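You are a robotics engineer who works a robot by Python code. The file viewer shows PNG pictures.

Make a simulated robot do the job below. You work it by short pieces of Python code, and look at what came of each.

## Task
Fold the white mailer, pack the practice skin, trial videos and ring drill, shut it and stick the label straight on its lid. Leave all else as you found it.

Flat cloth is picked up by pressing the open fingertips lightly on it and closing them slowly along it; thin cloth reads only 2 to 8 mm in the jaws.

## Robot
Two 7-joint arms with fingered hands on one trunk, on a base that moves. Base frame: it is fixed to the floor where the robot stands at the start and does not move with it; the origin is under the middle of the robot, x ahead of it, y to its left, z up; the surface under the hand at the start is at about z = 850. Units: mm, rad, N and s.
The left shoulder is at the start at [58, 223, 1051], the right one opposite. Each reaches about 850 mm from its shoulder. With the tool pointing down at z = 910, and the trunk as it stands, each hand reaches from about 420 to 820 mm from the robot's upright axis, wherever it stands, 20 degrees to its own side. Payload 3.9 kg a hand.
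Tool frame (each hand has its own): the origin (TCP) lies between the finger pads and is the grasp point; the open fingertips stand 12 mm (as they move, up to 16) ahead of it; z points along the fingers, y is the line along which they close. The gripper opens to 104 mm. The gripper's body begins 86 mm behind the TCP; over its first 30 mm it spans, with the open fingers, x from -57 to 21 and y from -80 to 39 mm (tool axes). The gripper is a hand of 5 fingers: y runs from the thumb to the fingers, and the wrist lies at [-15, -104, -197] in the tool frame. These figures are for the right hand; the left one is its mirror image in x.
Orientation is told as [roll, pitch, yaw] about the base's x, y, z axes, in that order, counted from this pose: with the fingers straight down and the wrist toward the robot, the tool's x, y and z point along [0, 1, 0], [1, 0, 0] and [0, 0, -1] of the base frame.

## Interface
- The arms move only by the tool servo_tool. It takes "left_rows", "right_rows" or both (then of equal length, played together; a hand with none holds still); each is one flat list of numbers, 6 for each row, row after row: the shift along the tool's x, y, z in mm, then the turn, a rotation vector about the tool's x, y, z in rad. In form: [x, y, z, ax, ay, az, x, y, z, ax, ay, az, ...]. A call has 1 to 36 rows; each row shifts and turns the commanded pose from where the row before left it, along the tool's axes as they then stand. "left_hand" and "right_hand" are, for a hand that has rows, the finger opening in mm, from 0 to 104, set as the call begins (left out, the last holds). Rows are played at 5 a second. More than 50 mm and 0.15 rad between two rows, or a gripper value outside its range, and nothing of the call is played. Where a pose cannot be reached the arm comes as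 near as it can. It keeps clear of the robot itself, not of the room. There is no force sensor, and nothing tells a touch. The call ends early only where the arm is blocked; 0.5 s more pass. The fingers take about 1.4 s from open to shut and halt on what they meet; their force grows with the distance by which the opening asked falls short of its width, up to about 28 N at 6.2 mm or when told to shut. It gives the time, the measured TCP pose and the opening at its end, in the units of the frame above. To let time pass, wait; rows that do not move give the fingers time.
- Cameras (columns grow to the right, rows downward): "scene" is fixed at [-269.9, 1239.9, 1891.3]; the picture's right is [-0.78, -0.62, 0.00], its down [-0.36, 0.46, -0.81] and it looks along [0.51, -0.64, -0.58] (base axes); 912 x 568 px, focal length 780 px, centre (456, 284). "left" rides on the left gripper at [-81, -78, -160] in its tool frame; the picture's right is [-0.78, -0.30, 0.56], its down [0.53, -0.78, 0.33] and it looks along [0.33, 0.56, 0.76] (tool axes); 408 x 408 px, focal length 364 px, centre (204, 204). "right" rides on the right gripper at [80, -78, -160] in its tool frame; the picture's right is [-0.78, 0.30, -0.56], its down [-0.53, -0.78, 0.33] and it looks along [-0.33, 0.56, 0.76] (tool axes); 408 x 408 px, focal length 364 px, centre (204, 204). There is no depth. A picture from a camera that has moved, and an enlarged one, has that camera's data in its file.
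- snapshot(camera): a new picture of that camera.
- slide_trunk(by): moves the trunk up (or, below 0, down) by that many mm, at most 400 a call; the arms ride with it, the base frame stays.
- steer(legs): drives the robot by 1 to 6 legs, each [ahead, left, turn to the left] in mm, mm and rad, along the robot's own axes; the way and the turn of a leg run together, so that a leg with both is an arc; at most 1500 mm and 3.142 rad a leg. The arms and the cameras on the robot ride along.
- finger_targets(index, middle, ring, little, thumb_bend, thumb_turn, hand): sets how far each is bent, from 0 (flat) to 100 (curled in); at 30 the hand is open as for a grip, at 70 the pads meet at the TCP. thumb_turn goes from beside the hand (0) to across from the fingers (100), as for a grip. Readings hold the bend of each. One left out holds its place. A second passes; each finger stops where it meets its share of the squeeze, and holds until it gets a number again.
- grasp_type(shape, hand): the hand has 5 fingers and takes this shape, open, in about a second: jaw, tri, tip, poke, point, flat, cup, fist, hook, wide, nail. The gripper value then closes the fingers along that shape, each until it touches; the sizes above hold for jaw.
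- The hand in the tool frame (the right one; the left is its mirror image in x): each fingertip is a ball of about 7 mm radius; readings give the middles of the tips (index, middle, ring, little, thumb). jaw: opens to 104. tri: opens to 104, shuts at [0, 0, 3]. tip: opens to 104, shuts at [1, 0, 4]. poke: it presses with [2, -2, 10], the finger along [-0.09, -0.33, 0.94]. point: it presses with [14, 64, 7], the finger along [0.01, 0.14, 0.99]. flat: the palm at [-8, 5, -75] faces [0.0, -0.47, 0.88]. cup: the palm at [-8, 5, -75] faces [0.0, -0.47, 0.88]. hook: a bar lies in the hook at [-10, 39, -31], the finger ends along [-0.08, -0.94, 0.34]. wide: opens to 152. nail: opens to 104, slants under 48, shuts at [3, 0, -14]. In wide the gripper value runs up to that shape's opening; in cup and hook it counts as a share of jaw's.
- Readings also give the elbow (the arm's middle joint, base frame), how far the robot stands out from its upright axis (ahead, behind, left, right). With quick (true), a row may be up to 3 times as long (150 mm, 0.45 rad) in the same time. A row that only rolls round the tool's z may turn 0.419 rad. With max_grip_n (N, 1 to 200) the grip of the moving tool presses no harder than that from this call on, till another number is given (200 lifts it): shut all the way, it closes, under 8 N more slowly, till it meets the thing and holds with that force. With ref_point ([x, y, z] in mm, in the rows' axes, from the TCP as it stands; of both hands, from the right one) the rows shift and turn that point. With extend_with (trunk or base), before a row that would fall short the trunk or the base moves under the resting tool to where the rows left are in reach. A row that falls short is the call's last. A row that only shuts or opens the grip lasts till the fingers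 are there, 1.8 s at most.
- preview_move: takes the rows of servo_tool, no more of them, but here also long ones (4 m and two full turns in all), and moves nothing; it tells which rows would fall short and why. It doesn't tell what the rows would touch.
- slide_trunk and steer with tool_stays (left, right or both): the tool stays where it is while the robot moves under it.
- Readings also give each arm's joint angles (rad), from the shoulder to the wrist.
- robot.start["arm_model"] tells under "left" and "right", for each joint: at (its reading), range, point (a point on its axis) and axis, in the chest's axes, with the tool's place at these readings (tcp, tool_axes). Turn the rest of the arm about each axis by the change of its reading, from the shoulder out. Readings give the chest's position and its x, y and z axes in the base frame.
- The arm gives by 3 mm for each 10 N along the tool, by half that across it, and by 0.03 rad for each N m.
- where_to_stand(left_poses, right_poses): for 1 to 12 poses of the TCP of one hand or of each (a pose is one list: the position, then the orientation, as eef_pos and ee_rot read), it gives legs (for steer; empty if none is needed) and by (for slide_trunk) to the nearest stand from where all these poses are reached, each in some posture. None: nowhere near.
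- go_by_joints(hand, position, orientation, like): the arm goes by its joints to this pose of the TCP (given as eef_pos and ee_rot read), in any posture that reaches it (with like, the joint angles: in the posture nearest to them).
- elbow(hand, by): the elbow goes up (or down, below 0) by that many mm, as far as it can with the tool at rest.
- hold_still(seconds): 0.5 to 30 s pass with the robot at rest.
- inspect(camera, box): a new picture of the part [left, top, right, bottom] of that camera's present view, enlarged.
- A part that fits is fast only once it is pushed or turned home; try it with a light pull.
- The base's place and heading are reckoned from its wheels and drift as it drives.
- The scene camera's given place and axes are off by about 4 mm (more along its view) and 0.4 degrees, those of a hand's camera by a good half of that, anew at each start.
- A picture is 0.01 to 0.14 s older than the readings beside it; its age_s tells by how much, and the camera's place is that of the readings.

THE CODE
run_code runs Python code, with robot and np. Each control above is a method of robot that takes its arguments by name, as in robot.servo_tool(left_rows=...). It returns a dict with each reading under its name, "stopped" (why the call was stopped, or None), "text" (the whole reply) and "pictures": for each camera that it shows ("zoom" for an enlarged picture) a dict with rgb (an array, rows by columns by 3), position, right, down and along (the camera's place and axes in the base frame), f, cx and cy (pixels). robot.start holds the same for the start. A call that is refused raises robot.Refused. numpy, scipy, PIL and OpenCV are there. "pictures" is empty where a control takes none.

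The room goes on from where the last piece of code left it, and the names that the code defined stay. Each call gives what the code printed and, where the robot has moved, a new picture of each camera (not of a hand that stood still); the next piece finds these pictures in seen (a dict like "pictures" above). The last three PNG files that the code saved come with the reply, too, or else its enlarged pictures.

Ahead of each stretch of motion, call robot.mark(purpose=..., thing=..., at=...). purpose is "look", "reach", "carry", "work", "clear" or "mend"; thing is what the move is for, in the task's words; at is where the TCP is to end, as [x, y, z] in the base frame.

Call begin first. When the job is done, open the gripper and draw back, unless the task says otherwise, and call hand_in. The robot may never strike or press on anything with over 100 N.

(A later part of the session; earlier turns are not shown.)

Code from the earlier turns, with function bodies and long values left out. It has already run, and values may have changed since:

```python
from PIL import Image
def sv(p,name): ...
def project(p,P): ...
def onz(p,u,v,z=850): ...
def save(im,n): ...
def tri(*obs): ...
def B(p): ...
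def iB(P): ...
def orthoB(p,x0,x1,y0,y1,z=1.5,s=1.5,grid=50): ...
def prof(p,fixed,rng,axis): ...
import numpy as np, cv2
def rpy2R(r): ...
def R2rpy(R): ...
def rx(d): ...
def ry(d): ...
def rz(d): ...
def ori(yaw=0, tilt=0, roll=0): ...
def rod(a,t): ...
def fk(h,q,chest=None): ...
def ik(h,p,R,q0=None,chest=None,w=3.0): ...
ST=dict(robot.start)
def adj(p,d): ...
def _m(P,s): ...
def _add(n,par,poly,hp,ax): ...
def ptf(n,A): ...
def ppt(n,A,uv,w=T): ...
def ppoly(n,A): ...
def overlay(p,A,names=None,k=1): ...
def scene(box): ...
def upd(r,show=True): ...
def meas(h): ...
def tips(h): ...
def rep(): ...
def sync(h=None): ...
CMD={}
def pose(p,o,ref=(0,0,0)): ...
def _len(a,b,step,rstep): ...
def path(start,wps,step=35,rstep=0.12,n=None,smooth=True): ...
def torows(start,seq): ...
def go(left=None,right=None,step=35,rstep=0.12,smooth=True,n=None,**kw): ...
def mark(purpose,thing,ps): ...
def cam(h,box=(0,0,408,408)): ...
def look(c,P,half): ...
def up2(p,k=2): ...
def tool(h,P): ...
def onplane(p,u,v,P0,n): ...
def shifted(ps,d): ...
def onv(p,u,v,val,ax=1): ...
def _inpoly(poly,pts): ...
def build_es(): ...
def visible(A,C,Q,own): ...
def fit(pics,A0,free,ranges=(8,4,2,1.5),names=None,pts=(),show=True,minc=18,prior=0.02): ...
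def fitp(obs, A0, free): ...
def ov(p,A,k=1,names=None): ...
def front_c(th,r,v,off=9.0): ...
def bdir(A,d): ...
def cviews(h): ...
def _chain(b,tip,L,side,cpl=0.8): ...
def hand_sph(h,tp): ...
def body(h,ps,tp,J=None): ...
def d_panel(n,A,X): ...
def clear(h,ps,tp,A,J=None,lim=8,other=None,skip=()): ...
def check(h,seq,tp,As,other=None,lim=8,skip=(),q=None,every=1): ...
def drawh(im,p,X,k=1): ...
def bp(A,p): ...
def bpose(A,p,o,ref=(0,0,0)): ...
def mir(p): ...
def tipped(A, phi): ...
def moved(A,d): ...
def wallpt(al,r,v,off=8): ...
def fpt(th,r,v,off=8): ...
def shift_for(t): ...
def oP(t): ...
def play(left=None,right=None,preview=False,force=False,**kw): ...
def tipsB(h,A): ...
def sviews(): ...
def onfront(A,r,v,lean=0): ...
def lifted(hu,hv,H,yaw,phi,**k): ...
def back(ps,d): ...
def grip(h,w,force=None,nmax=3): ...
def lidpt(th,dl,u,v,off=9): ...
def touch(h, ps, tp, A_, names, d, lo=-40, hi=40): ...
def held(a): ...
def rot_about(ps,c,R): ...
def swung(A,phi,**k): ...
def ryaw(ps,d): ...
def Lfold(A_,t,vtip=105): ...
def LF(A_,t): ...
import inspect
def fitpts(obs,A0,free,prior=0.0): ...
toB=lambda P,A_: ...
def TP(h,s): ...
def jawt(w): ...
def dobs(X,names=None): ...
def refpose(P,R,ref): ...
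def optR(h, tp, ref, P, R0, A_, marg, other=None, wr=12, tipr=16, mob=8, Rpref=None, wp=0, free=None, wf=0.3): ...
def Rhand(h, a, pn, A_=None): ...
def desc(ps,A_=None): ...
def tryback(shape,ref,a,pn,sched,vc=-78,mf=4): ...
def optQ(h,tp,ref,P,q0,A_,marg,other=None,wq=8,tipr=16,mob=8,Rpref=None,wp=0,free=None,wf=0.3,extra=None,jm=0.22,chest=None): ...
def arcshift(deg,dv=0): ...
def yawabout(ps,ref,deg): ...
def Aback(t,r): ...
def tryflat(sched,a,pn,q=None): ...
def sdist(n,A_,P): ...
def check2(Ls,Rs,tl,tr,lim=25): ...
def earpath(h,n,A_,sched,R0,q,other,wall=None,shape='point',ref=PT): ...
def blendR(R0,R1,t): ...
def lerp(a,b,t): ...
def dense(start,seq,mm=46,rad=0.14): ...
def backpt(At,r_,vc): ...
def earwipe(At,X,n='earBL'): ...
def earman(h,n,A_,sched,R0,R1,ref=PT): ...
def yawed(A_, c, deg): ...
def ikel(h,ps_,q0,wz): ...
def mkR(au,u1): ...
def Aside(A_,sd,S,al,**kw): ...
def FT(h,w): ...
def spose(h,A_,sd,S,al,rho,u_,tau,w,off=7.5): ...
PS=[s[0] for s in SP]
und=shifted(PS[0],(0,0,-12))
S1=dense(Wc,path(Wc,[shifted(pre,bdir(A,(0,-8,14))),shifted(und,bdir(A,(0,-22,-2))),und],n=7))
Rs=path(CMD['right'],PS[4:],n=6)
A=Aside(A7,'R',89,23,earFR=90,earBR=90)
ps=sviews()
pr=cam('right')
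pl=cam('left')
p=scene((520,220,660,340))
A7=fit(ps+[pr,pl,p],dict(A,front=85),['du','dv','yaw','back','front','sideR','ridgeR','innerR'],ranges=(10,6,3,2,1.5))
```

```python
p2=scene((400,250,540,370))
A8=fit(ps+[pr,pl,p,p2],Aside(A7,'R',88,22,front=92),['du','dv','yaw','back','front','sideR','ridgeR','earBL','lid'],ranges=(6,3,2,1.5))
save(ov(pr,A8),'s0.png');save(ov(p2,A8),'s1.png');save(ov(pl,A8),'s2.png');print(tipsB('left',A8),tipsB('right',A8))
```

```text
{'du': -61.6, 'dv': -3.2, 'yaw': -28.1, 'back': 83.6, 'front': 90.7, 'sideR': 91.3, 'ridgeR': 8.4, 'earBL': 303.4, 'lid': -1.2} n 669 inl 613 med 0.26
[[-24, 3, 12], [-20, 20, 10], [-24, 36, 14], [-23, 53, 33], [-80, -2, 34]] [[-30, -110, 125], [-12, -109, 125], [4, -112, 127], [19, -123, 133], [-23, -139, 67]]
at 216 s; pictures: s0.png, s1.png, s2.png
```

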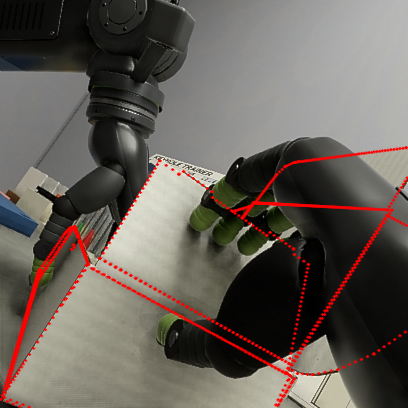

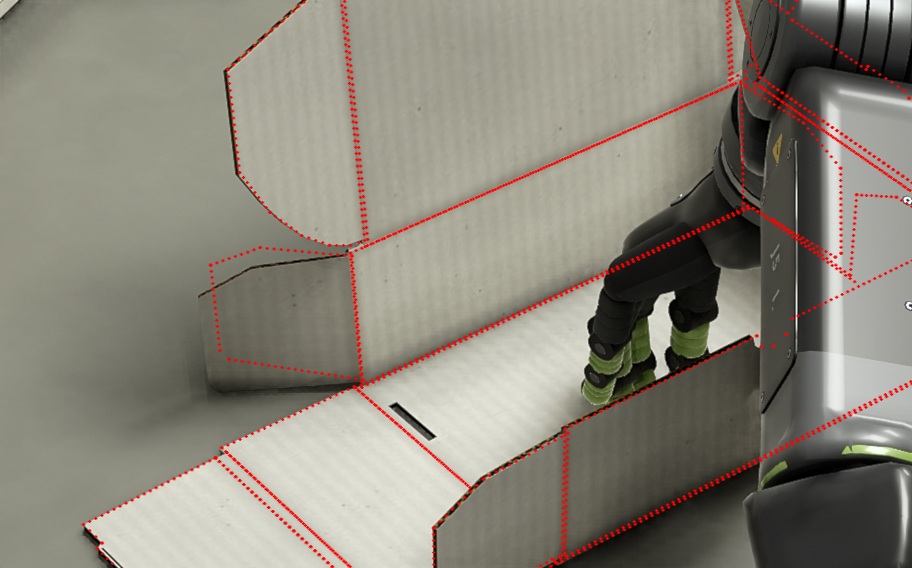

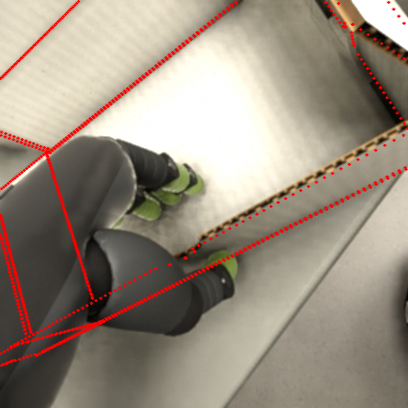

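```python
A=Aside(A8,'R',90,20,earBL=-35,back=83.4,lid=-0.5)
XL=body('left',meas('left'),np.array(ST['left_fingertips']),ik('left',*CMD['left'],q0=np.array(ST['left_joint angles']))[2])
def rollpose(h,A_,sd,tau,vt,wt,w,u_=-8):
    sg=1 if sd=='L' else -1
    return bpose(A_,(u_,sg*vt,wt),(-90*sg,tau,0),TP(h,jawt(w))[4])
def alpha_for(h,ps_,tp,A_,sd,S=90):
    X=body(h,ps_,tp);X=X[X[:,4]<=3]
    al=180.
    while al>0 and d_panel('inner'+sd,Aside(A_,sd,S,al),X).min()>0: al-=1
    return al+1
RL=[(62,131,62),(55,126,59),(47,125,57),(39,125,55),(31,125,53),(23,125,52),(15,125,50),(8,125,49),(1,125,47)]
PR_=[rollpose('right',A,'R',*x,50,u_=-14) for x in RL]
qR=np.array(ST['right_joint angles']);q=qR
for ps_ in PR_:
    al=alpha_for('right',ps_,jawt(50),A,'R')
    print('al',al,'fing',np.round(toB(iB(ps_[0]+ps_[1]@jawt(50)[1]),A)),end=' ');q=check('right',[ps_],jawt(50),[Aside(A,'R',90,al)],lim=5,q=q,other=XL)
print([round(float(d_panel('innerR',Aside(A,'R',90,al),XL).min())) for al in (20,40,60,80,100,120)])
play(right=PR_,preview=True)
```

```text
al 31.0 fing [  -3. -100.  119.] 0  [-0.   0.4 -0.2  2.   1.9 -0.7 -1.4] elb [-501. -407.   34.] idx-innerR:0 mid-innerR:0 ring-innerR:4
al 49.0 fing [ -3. -88. 112.] 0  [ 0.   0.4 -0.3  2.   1.6 -0.7 -1.1] elb [-484. -417.   38.] thumb-sideR:1 idx-innerR:0 mid-innerR:0 ring-innerR:5
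al 63.0 fing [ -3. -80. 104.] 0  [ 0.1  0.5 -0.3  2.1  1.4 -0.7 -0.8] elb [-462. -426.   45.] thumb-earFR:4 thumb-sideR:-0 idx-innerR:0 mid-innerR:0 ring-innerR:4
al 77.0 fing [ -3. -74.  95.] 0  [ 0.2  0.5 -0.4  2.1  1.2 -0.8 -0.6] elb [-438. -430.   50.] thumb-earFR:4 thumb-sideR:-0 idx-innerR:1 mid-innerR:1 ring-innerR:5
al 90.0 fing [ -3. -69.  86.] 0  [ 0.3  0.5 -0.5  2.1  1.  -0.9 -0.4] elb [-409. -434.   60.] thumb-earFR:4 thumb-sideR:-0 idx-innerR:1 mid-innerR:1 ring-innerR:5
al 101.0 fing [ -3. -65.  76.] 0  [ 0.4  0.5 -0.6  2.1  1.  -1.  -0.2] elb [-375. -440.   77.] thumb-earFR:4 thumb-sideR:-0 idx-innerR:1 mid-innerR:1 ring-innerR:5
al 112.0 fing [ -3. -62.  66.] 0  [ 0.6  0.5 -0.7  2.1  0.9 -1.1 -0.1] elb [-338. -446.  103.] thumb-earFR:4 thumb-sideR:-0 idx-innerR:1 mid-innerR:1 ring-innerR:5
al 120.0 fing [ -3. -60.  57.] 0  [ 0.8  0.6 -0.9  2.   0.9 -1.2  0. ] elb [-303. -451.  136.] thumb-earFR:4 thumb-sideR:-0 idx-innerR:1 mid-innerR:1 ring-innerR:5
al 128.0 fing [ -3. -60.  47.] 0  [ 0.9  0.6 -1.1  2.   1.  -1.2  0.1] elb [-271. -450.  171.] thumb-earFR:4 thumb-sideR:-0 idx-innerR:1 mid-innerR:1 ring-innerR:5
[50, 54, 35, 26, 33, 42]
PREVIEW: every row is in reach
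at 216 s; pictures: scene
```

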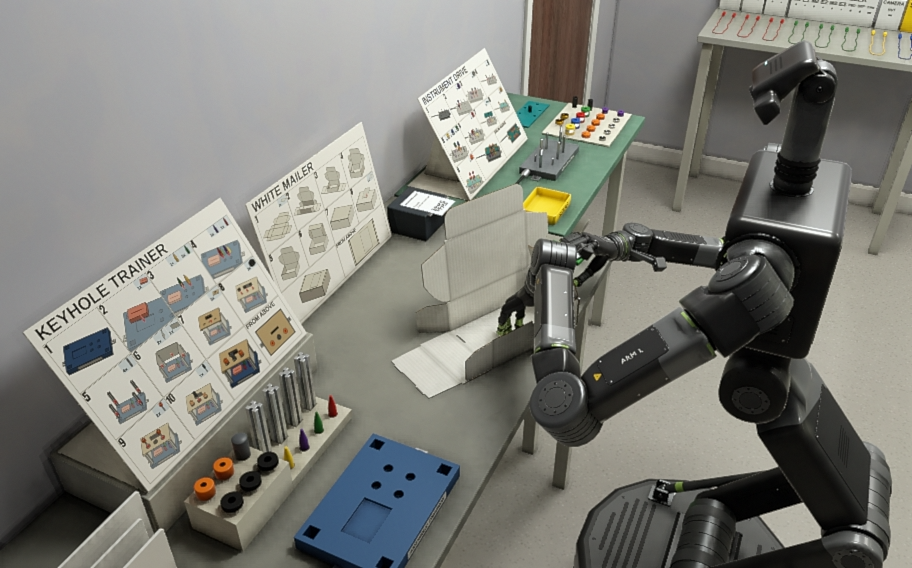

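```python
mark('work','white mailer: roll the right inner wall over',PR_[-1])
r=play(right=dense(CMD['right'],PR_[:6]))
ps=sviews();pr=cam('right');pl=cam('left');p=scene((520,220,660,340))
A7=fit(ps+[pr,pl,p],Aside(A,'R',90,101),['du','dv','yaw','back','front','sideR','innerR'],ranges=(10,6,3,2,1.5));print(tipsB('left',A7),tipsB('right',A7))
save(ov(pr,A7),'s0.png');save(ov(pl,A7),'s2.png')
```

```text
NOTE ["right joints allow a turn about the tool's z of: [1.745, -3.491]"]
t 217.2
left [-127.8   38.3   32.1] fingers 61.2  err [-0.5 -2.3  6.5] [-0.1 -1.   0.2] q [ 0.87  0.59 -1.    2.05  0.82 -1.66  0.72] elb [-282.  329.  155.]
right [-116.5  -80.9   69.8] jaw 50.2  err [2.7 0.5 1.2] [ 0.3 -0.1  0.1] q [ 0.57  0.67 -0.79  2.12  0.98 -0.87 -0.08] elb [-349. -482.  121.]
{'du': -60.1, 'dv': -1.7, 'yaw': -27.0, 'back': 84.4, 'front': 82.7, 'sideR': 90.4, 'innerR': 49.2} n 608 inl 505 med 0.25
[[-24, 2, 12], [-22, 21, 11], [-24, 35, 14], [-22, 51, 33], [-97, 0, 35]] [[-20, -65, 79], [-4, -66, 79], [14, -67, 83], [28, -71, 94], [-15, -126, 54]]
at 217 s; pictures: scene, right, left, s0.png, s2.png
```

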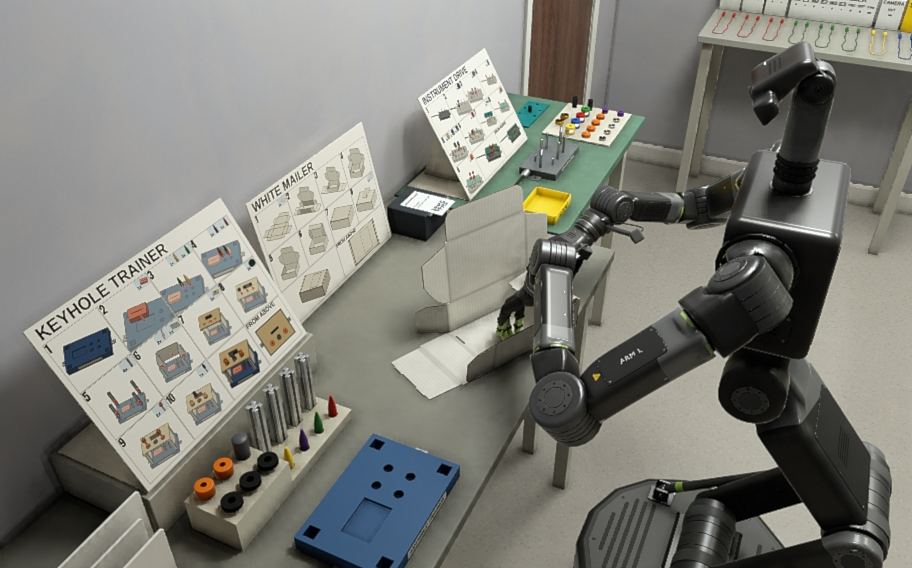

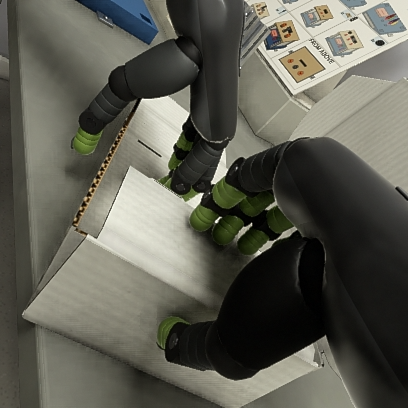

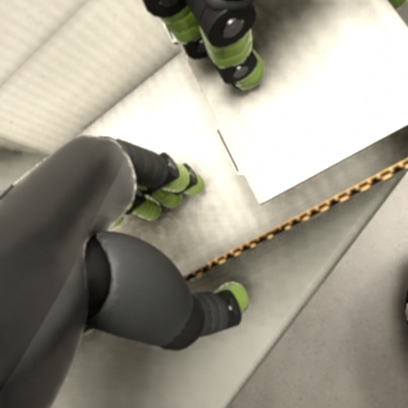

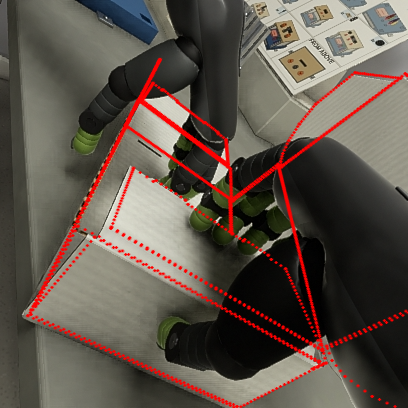

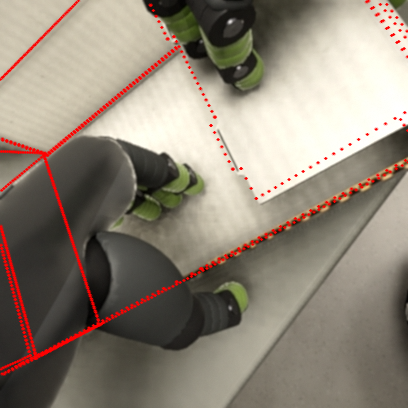

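```python
print(ST['left_bend'])
A=Aside(A7,'R',90,100)
PR2=[rollpose('right',A,'R',*x,50,u_=-12) for x in [(15,125,50),(8,125,48),(1,125,45)]]
r=play(right=dense(CMD['right'],PR2))
PR3=[rollpose('right',A,'R',0,125,wt,w_,u_=-12) for wt,w_ in [(42,40),(39,30),(37,26)]]
r=play(right=PR3,rh=26)
ps=sviews();pr=cam('right');pl=cam('left')
A7=fit(ps+[pr,pl],Aside(A,'R',90,152),['du','dv','yaw','back','front','sideR','innerR'],ranges=(10,6,3,2,1.5));print(tipsB('left',A7),tipsB('right',A7))
save(ov(pr,A7),'s0.png');save(ov(pl,A7),'s2.png')
```

```text
[31.0, 29.0, 30.0, 32.0, 64.0, 98.0]
NOTE ["right joints allow a turn about the tool's z of: [1.396, -3.142]"]
t 218.6
left [-127.7   38.2   32.1] fingers 61.2  err [-0.4 -2.4  6.5] [-0.1 -1.   0.2] q [ 0.87  0.59 -1.    2.05  0.82 -1.66  0.72] elb [-282.  329.  155.]
right [-109.9  -77.4   49.4] jaw 51.1  err [ 2.7  0.9 -0.2] [0.3 0.2 0.1] q [ 0.83  0.51 -0.94  1.98  0.98 -1.29  0.04] elb [-282. -431.  143.]
NOTE ["right joints allow a turn about the tool's z of: [1.396, -3.142]"]
t 219.7
left [-127.8   38.8   32. ] fingers 61.2  err [-0.5 -1.8  6.4] [ 0.2 -1.   0.3] q [ 0.87  0.59 -1.    2.05  0.82 -1.67  0.73] elb [-285.  329.  159.]
right [-116.3  -89.9   41.2] jaw 25.0  err [ 1.6 -1.5  0.7] [-0.3 -0.   0.2] q [ 0.81  0.54 -0.95  1.99  0.98 -1.3   0.03] elb [-286. -442.  142.]
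{'du': -57.1, 'dv': 8.9, 'yaw': -26.8, 'back': 84.4, 'front': 82.7, 'sideR': 87.6, 'innerR': 86.4} n 468 inl 399 med 0.26
[[-22, -8, 12], [-22, 12, 11], [-22, 25, 14], [-20, 41, 33], [-95, -11, 34]] [[-13, -104, 40], [2, -99, 39], [19, -98, 41], [35, -95, 53], [-8, -125, 41]]
at 220 s; pictures: scene, right, s0.png, s2.png
```

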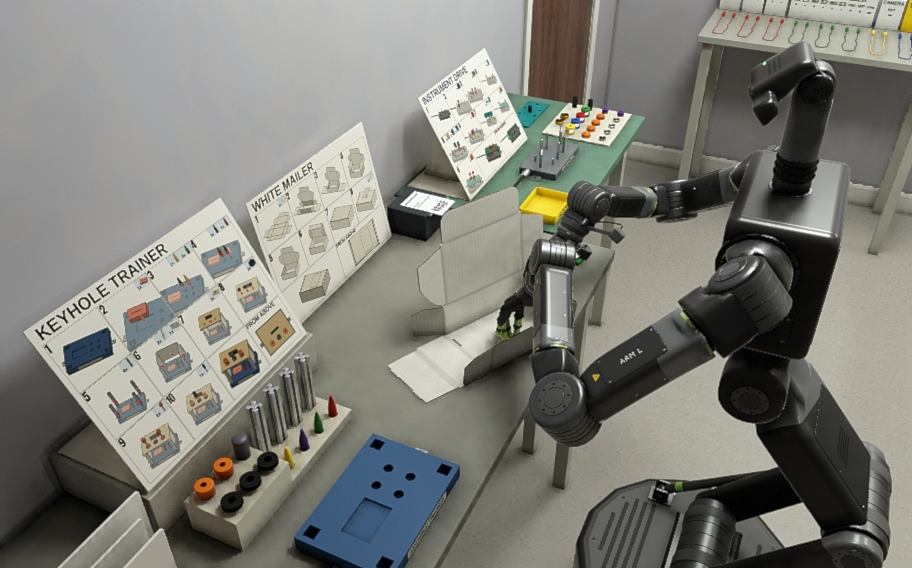

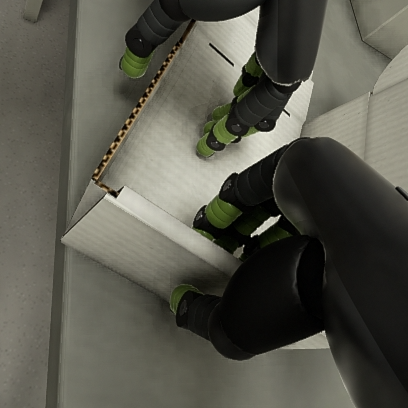

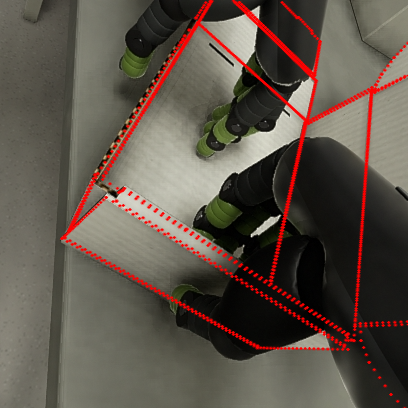

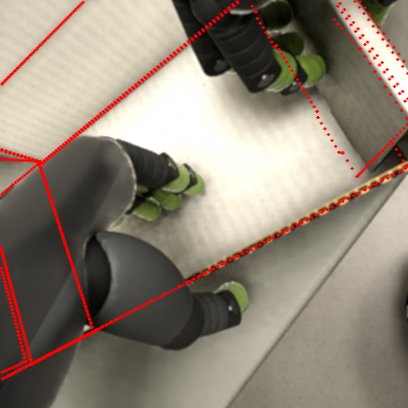

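```python
print(ST['right_fingertips'],ST['right_bend'],ST['right_width'])
pl2=cam('left',(260,20,408,200));sv(pl2,'s0.png')
pr2=cam('right',(50,140,250,330));sv(pr2,'s1.png')
A8=fit(ps+[pr,pl,pl2,pr2],dict(A7,ridgeR=85,innerR=88),['du','dv','yaw','back','front','sideR','innerR','ridgeR'],ranges=(6,3,2,1.5))
save(ov(pl2,A8),'s2.png');print(tipsB('right',A8))
```

```text
[[5.2, 11.0, 1.5], [-10.5, 15.7, 1.9], [-27.1, 17.0, 0.2], [-43.7, 19.8, -11.8], [0.1, -10.6, 0.2]] [70.0, 65.0, 62.0, 62.0, 61.0, 100.0] 25.0
{'du': -57.1, 'dv': 8.9, 'yaw': -26.8, 'back': 84.4, 'front': 82.8, 'sideR': 87.8, 'innerR': 47.2, 'ridgeR': 120.3} n 507 inl 440 med 0.25
[[-13, -104, 40], [2, -99, 39], [19, -98, 41], [35, -95, 53], [-8, -125, 41]]
at 220 s; pictures: s0.png, s1.png, s2.png
```

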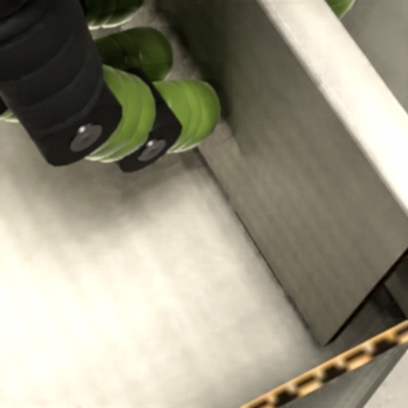

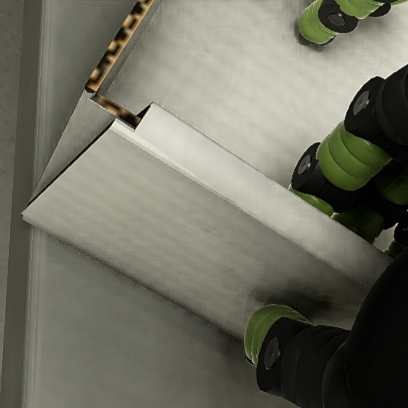

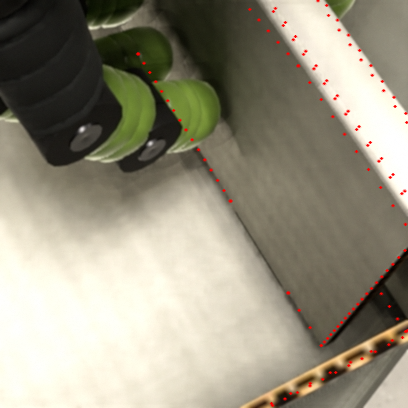

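```python
A=dict(A8)
for xy in [(325,345),(255,245),(200,150),(232,203)]:
    print(xy,np.round(toB(iB(onz(pl2,*xy,850+2.6)),A),1))
pl3=cam('left',(310,70,400,190));sv(pl3,'s0.png')
for uv in [(-53,-107),(-23,-107),(-53,-111.5),(-23,-111.5)]: print(uv,np.round(project(pl3,B(bp(A,(uv[0],uv[1],2.6))))))
```

```text
(325, 345) [-65.8 -95.8   2.6]
(255, 245) [-36.7 -94.5   2.6]
(200, 150) [ -8.2 -95.4   2.6]
(232, 203) [-24.5 -95.1   2.6]
(-53, -107) [[310. 238.]]
(-23, -107) [[208.  84.]]
(-53, -111.5) [[339. 222.]]
(-23, -111.5) [[235.  67.]]
at 220 s; pictures: s0.png
```

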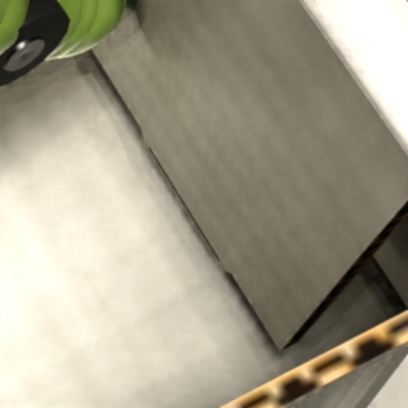

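```python
def fresh():
    r=robot.preview_move(right_rows=[0.]*6)
    for k,v in r.items():
        if k not in('text','pictures','stopped'): ST[k]=v
    return r
r=fresh();print(r.keys());print(r['text'][:900]);print(tipsB('right',A),tipsB('left',A))
```

```text
dict_keys(['stopped', 'text', 'every row is in reach', 'right fingertips at the last pose, as now bent (base frame)', 'pictures'])
every row is in reach
right fingertips at the last pose, as now bent (base frame): [[394.0, 78.0, 887.0], [411.0, 76.0, 888.0], [426.0, 68.0, 890.0], [442.0, 65.0, 903.0], [393.0, 47.0, 889.0]]
[[-13, -104, 40], [2, -99, 39], [19, -98, 41], [35, -95, 53], [-8, -125, 41]] [[-22, -8, 12], [-22, 12, 11], [-22, 25, 14], [-20, 41, 33], [-95, -11, 34]]
at 220 s; pictures: scene
```

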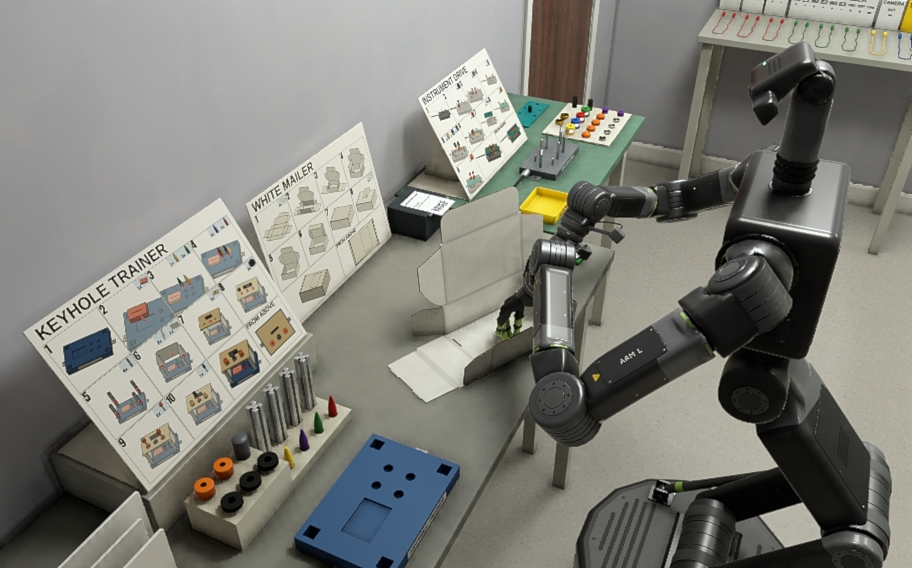

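```python
def tipsnow(h,A_):
    r=robot.preview_move(**{h+'_rows':[0.]*6});k=[k for k in r if k.startswith(h+' fingertips')][0]
    return np.round(toB(np.array([iB(np.array(x,float)) for x in r[k]]),A_)).astype(int).tolist()
print(tipsnow('right',A),np.round(toB(iB(CMD['right'][0]),A),1))
G=bpose(A,(-10,-113.5,38),(90,0,0))
mark('work','white mailer: press the right inner wall into its slots',G)
r=play(right=[G,G],rh=4)
grip('right',0)
ps=sviews();pr=cam('right');pl=cam('left');pl2=cam('left',(260,20,408,200))
A7=fit(ps+[pr,pl,pl2],dict(A,sideR=90,ridgeR=90,innerR=90),['du','dv','yaw','back','front','sideR'],ranges=(10,6,3,2,1.5));print(tipsnow('left',A7),tipsnow('right',A7))
sv(pl2,'s0.png');save(ov(pl2,A7),'s1.png');sv(cam('right',(30,140,250,360)),'s2.png')
```

```text
[[-16, -99, 37], [1, -97, 38], [18, -101, 40], [34, -100, 53], [-9, -129, 39]] [ -10.2 -114.3   40.5]
NOTE ["right joints allow a turn about the tool's z of: [1.396, -3.142]"]
t 221.3
left [-127.7   38.7   32. ] fingers 61.2  err [-0.4 -1.9  6.4] [ 0.  -1.   0.2] q [ 0.87  0.59 -1.    2.05  0.82 -1.67  0.73] elb [-282.  330.  156.]
right [-115.1  -88.4   38.4] jaw 12.3  err [ 2.2 -0.6  0.4] [-0.2  0.2  0.1] q [ 0.8   0.54 -0.95  1.99  0.97 -1.28  0.02] elb [-289. -440.  141.]
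grip right 12.3 t 221.9 [[5.7, 9.3, 2.4], [-10.3, 9.9, 2.0], [-28.0, 10.3, 0.1], [-43.6, 9.9, -12.2], [0.1, -9.9, 2.2]]
{'du': -55.6, 'dv': 10.0, 'yaw': -26.4, 'back': 84.4, 'front': 82.5, 'sideR': 89.5} n 482 inl 433 med 0.24
[[-24, -10, 6], [-24, 11, 4], [-24, 25, 8], [-21, 41, 26], [-96, -10, 28]] [[-16, -105, 36], [-1, -105, 36], [18, -104, 38], [32, -105, 50], [-11, -125, 37]]
at 222 s; pictures: scene, right, s0.png, s1.png, s2.png
```

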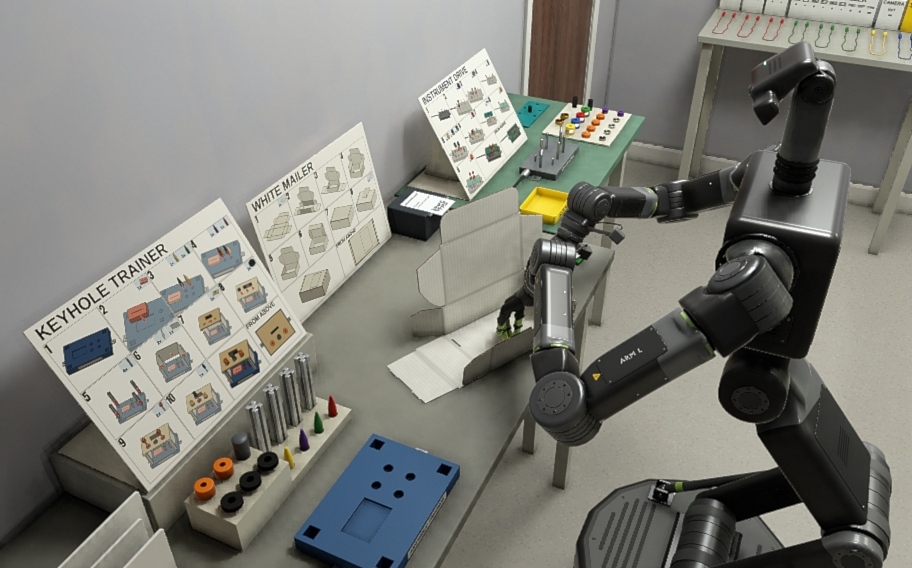

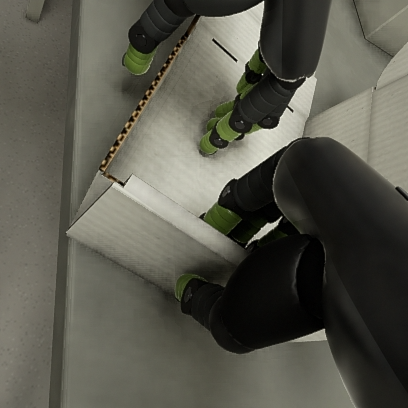

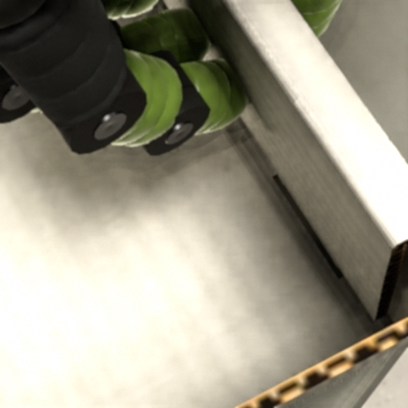

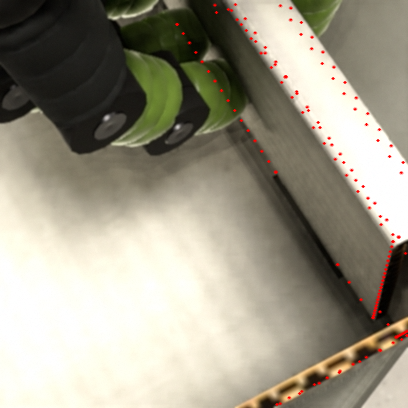

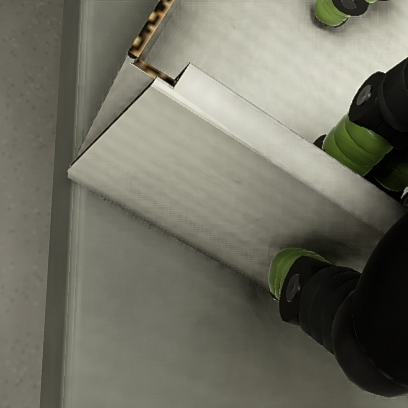

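```python
A=dict(A7)
G2=shifted(G,(0,0,-5))
r=play(right=[shifted(G,(0,0,-2.5)),G2,G2,shifted(G,(0,0,-1))])
pa=cam('left',(310,40,408,170));sv(pa,'s0.png')
grip('right',30)
pb=cam('left',(310,40,408,170));sv(pb,'s1.png');sv(cam('left'),'s2.png')
print(tipsnow('right',A))
```

```text
NOTE ["right joints allow a turn about the tool's z of: [1.396, -3.142]"]
t 222.9
left [-128.    38.7   32. ] fingers 61.2  err [-0.7 -1.9  6.4] [ 0.  -1.   0.2] q [ 0.87  0.59 -1.    2.05  0.82 -1.66  0.73] elb [-282.  330.  159.]
right [-115.2  -88.1   38. ] jaw 12.3  err [ 2.  -0.2  1. ] [ 0.1 -0.1  0.2] q [ 0.8   0.54 -0.95  1.99  0.97 -1.28  0.02] elb [-285. -440.  140.]
grip right 31.2 t 225.3 [[6.2, 21.5, 3.6], [-11.2, 22.4, 4.3], [-29.0, 23.4, 0.9], [-41.5, 23.9, -12.9], [-0.2, -23.3, 3.4]]
[[-17, -92, 33], [0, -92, 33], [17, -91, 36], [32, -90, 49], [-11, -137, 34]]
at 225 s; pictures: scene, right, s0.png, s1.png, s2.png
```

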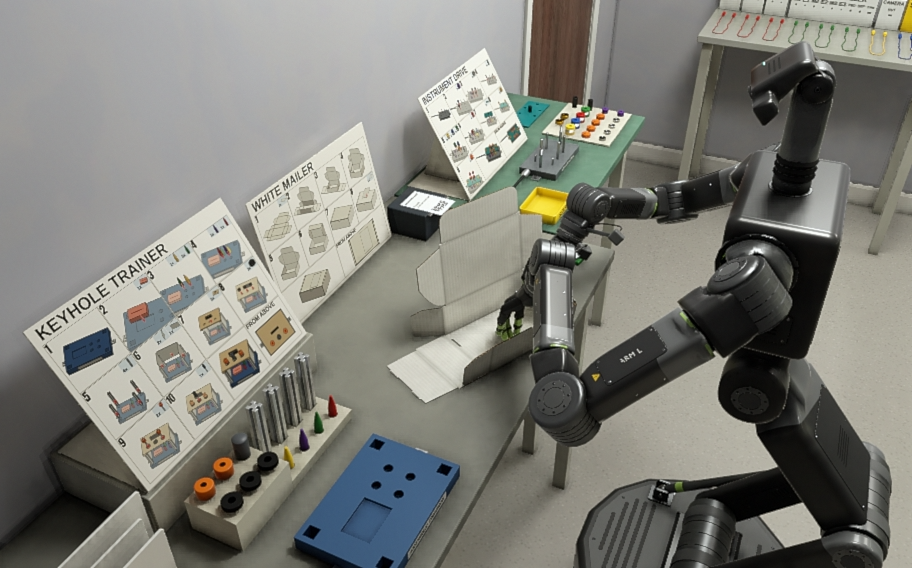

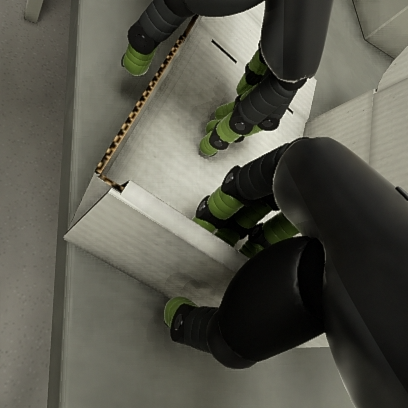

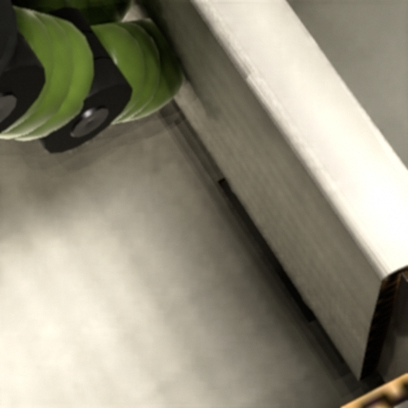

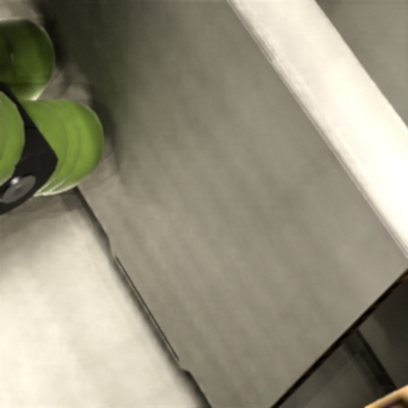

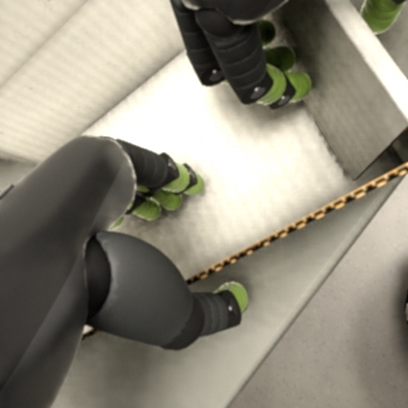

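```python
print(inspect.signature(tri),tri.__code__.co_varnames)
def tri2(*obs):
    Ms=[];bs=[]
    for pc,(x,y) in obs:
        d=np.array(pc['along'])+np.array(pc['right'])*(x-pc['cx'])/pc['f']+np.array(pc['down'])*(y-pc['cy'])/pc['f'];d/=np.linalg.norm(d)
        M=np.eye(3)-np.outer(d,d);Ms.append(M);bs.append(M@np.array(pc['position']))
    P=np.linalg.solve(sum(Ms),sum(bs));return iB(P),[round(float(np.linalg.norm(M@P-b)),1) for M,b in zip(Ms,bs)]
P,e=tri2((pr,(132.5,174.5)),(pl2,(393,245)));print('ridge inner corner',np.round(toB(P,A),1),e)
a=cam('right',(70,150,160,240));sv(a,'s0.png');b=cam('left',(318,90,408,190));sv(b,'s1.png')
save(up2(pa['rgb']) if False else np.array(Image.fromarray(pa['rgb']).resize((816,816),Image.LANCZOS)),'s2.png')
```

```text
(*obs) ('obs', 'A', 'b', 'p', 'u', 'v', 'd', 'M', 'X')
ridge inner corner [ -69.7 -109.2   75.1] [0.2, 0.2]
at 225 s; pictures: s0.png, s1.png, s2.png
```

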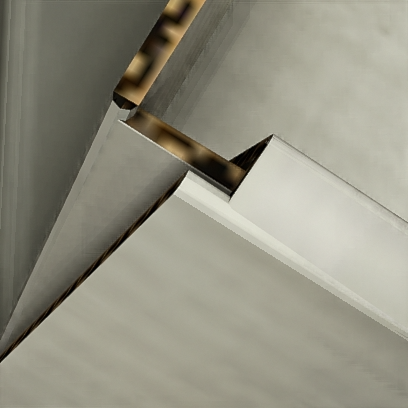

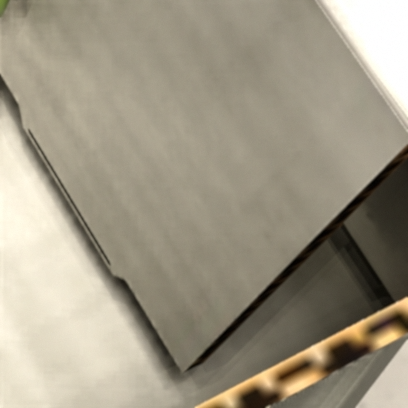

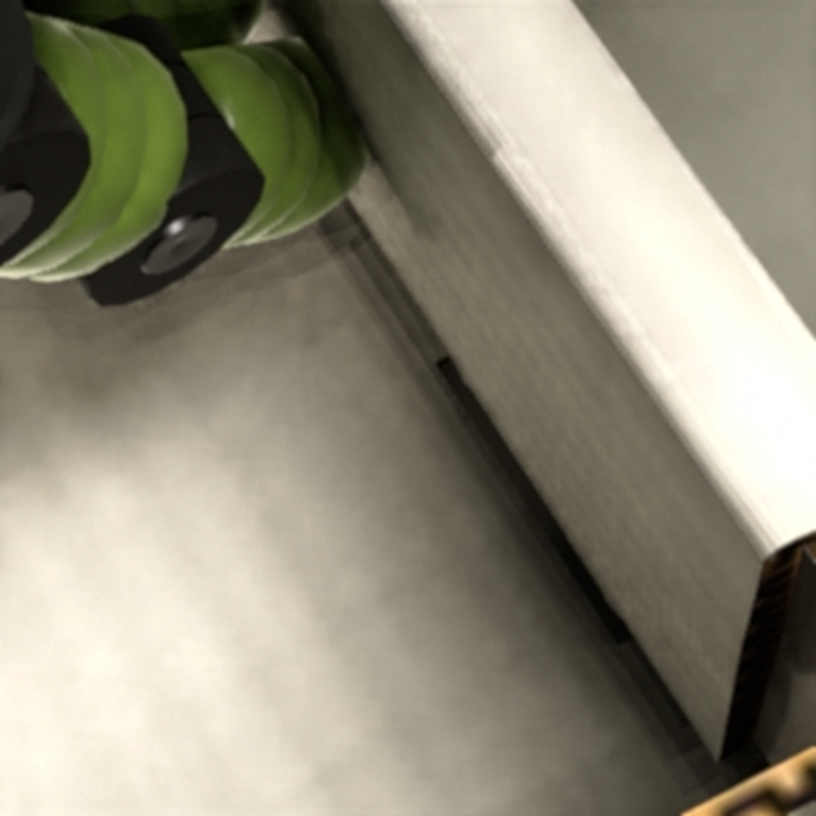

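```python
mark('mend','white mailer: press the right inner wall into its slots',G)
grip('right',0,9)
r=play(right=[shifted(G,(0,0,-4))])
upd(robot.finger_targets(thumb_bend=73,hand='left'),False);print(ST['left_bend'])
pr=cam('right');pl=cam('left');pa=cam('left',(310,40,408,170));sv(pa,'s0.png');a=cam('right',(70,140,170,240));sv(a,'s1.png')
ps=sviews();A7=fit(ps+[pr,pl],dict(A,front=87),['du','dv','yaw','back','front','sideR'],ranges=(6,3,2,1.5));print(tipsnow('left',A7),tipsnow('right',A7))
```

```text
grip right 20.2 t 227.1 [[5.5, 17.2, 2.2], [-9.9, 17.7, 3.2], [-26.9, 16.7, -0.4], [-42.5, 16.7, -11.2], [-0.2, -11.8, 2.4]]
NOTE ["right joints allow a turn about the tool's z of: [1.396, -3.142]"]
t 227.8
left [-126.7   38.7   32. ] fingers 61.2  err [ 0.6 -1.9  6.4] [-0.  -1.   0.1] q [ 0.87  0.59 -1.    2.05  0.82 -1.66  0.72] elb [-282.  330.  159.]
right [-115.5  -86.5   34.5] jaw 19.7  err [1.8 1.4 0.5] [0.  0.1 0.3] q [ 0.8   0.54 -0.95  1.98  0.97 -1.27  0.02] elb [-291. -438.  139.]
[31.0, 29.0, 30.0, 32.0, 71.0, 100.0]
{'du': -55.4, 'dv': 9.6, 'yaw': -26.3, 'back': 83.9, 'front': 87.6, 'sideR': 87.4} n 494 inl 437 med 0.26
[[-25, -9, 6], [-24, 11, 5], [-24, 25, 8], [-22, 41, 26], [-82, -9, 27]] [[-18, -97, 31], [0, -96, 31], [17, -98, 34], [32, -98, 46], [-12, -124, 32]]
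at 229 s; pictures: scene, right, left, s0.png, s1.png
```

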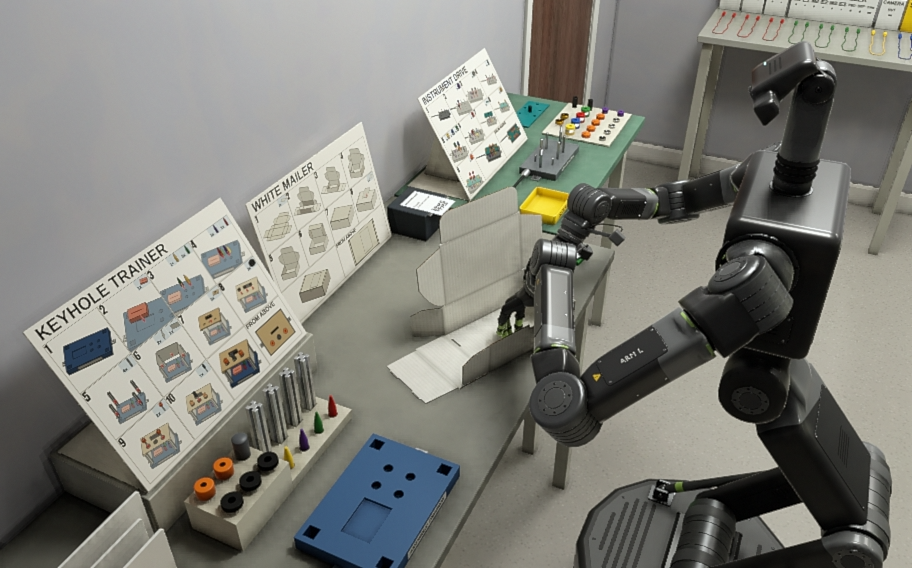

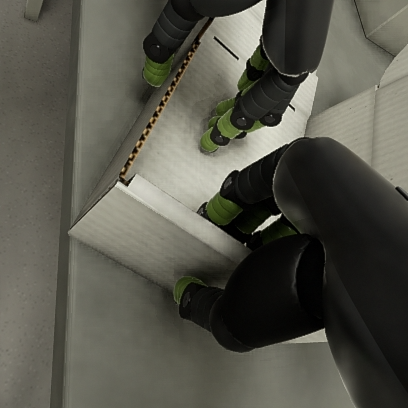

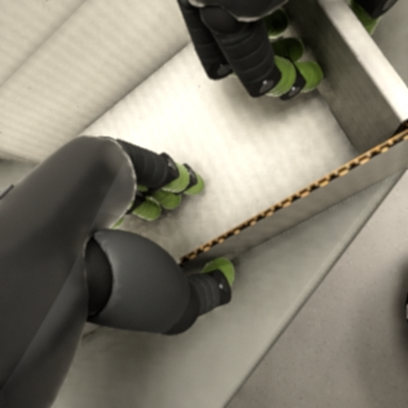

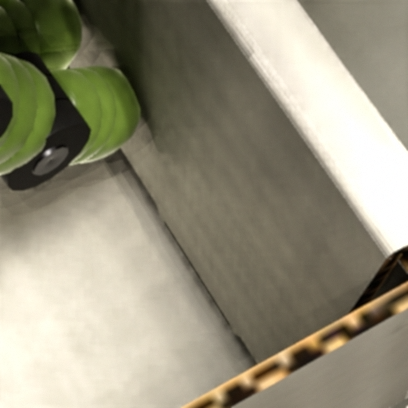

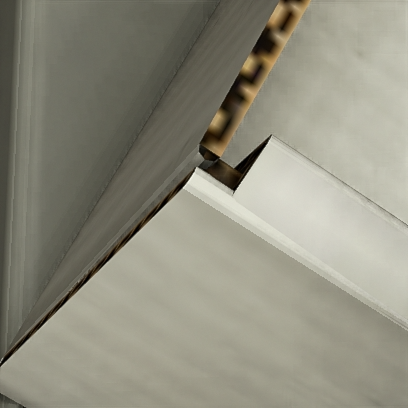

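```python
A=dict(A7)
grip('right',0,200)
r=play(right=[shifted(G,(0,0,-7)),shifted(G,(0,0,-10)),shifted(G,(0,0,-10))])
pr=cam('right');pl=cam('left');pa=cam('left',(310,40,408,170));sv(pa,'s0.png');a=cam('right',(70,140,170,240));sv(a,'s1.png')
print(tipsnow('right',A))
```

```text
grip right 12.3 t 230.5 [[6.1, 13.0, 3.7], [-10.7, 13.3, 2.0], [-28.6, 13.4, -1.3], [-43.5, 14.1, -13.6], [0.0, -6.0, 1.3]]
NOTE ["right joints allow a turn about the tool's z of: [1.396, -3.142]"]
t 231.2
left [-126.7   38.6   31.9] fingers 46.5  err [ 0.6 -2.   6.3] [ 0.1 -0.9  0.2] q [ 0.87  0.59 -1.    2.05  0.82 -1.66  0.73] elb [-281.  329.  159.]
right [-115.   -88.1   32.2] jaw 12.3  err [ 2.3 -0.3  4.2] [ 0.2 -0.4  0.2] q [ 0.79  0.54 -0.95  1.98  0.96 -1.27  0.01] elb [-289. -441.  139.]
[[-17, -102, 25], [0, -101, 26], [16, -101, 29], [32, -100, 41], [-12, -120, 27]]
at 231 s; pictures: scene, right, s0.png, s1.png
```

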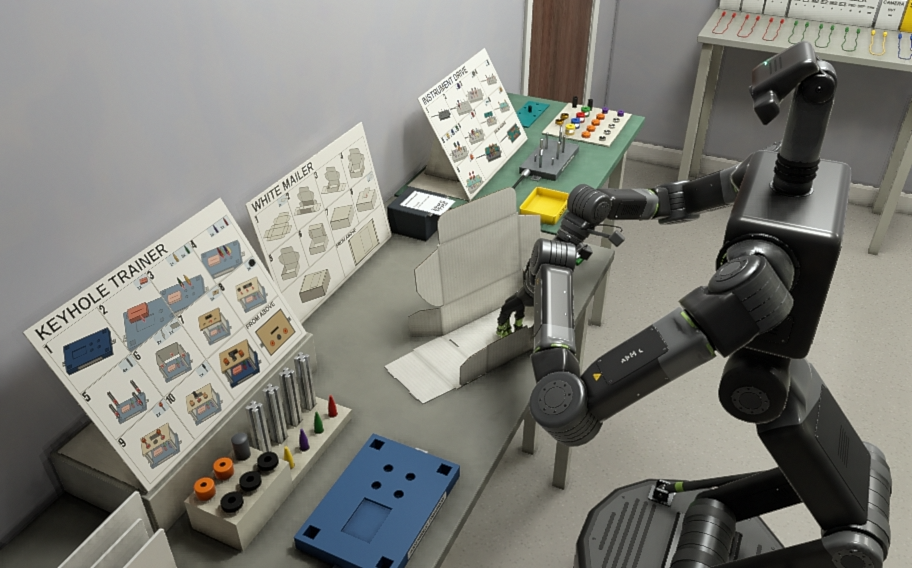

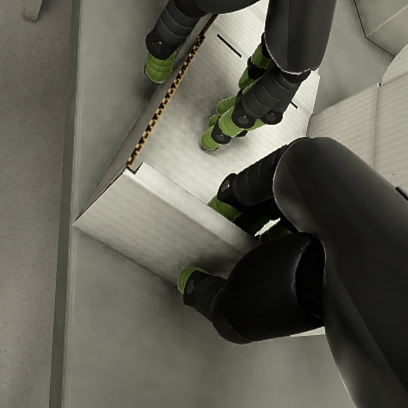

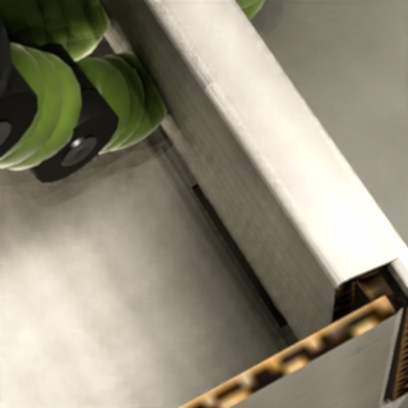

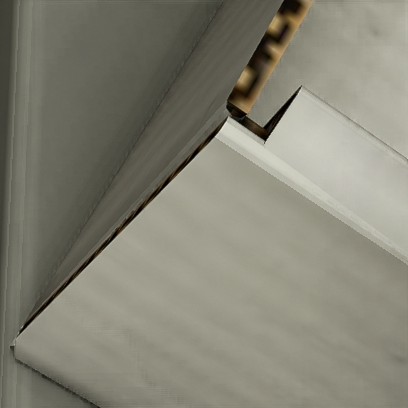

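```python
ps=sviews();A7=fit(ps+[pr,pl],dict(A,front=88),['du','dv','yaw','back','front','sideR'],ranges=(6,3,2,1.5))
for nm,x1,x2 in [('inner',(302,87),(335,284)),('outer',(268,138),(397,260))]:
    P,e=tri2((a,x1),(pa,x2));print(nm,np.round(toB(P,A7),1),e)
for xy in [(193,186),(283,326),(201,185),(289,325),(293,340)]: print(xy,np.round(toB(iB(onz(pa,*xy,850+2.6)),A7),1))
pb=cam('left',(335,85,385,150));sv(pb,'s0.png')
p=scene((500,230,640,340));sv(p,'s1.png')
```

```text
{'du': -52.3, 'dv': 13.0, 'yaw': -26.6, 'back': 84.2, 'front': 87.6, 'sideR': 87.8} n 504 inl 445 med 0.32
inner [ -70.  -108.6   73.5] [0.0, 0.0]
outer [ -70.5 -114.8   71.9] [0.2, 0.2]
(193, 186) [ -25.5 -107.5    2.6]
(283, 326) [ -54.8 -107.4    2.6]
(201, 185) [ -26.2 -108.6    2.6]
(289, 325) [ -55.2 -108.2    2.6]
(293, 340) [ -57.7 -107.5    2.6]
at 231 s; pictures: s0.png, s1.png
```

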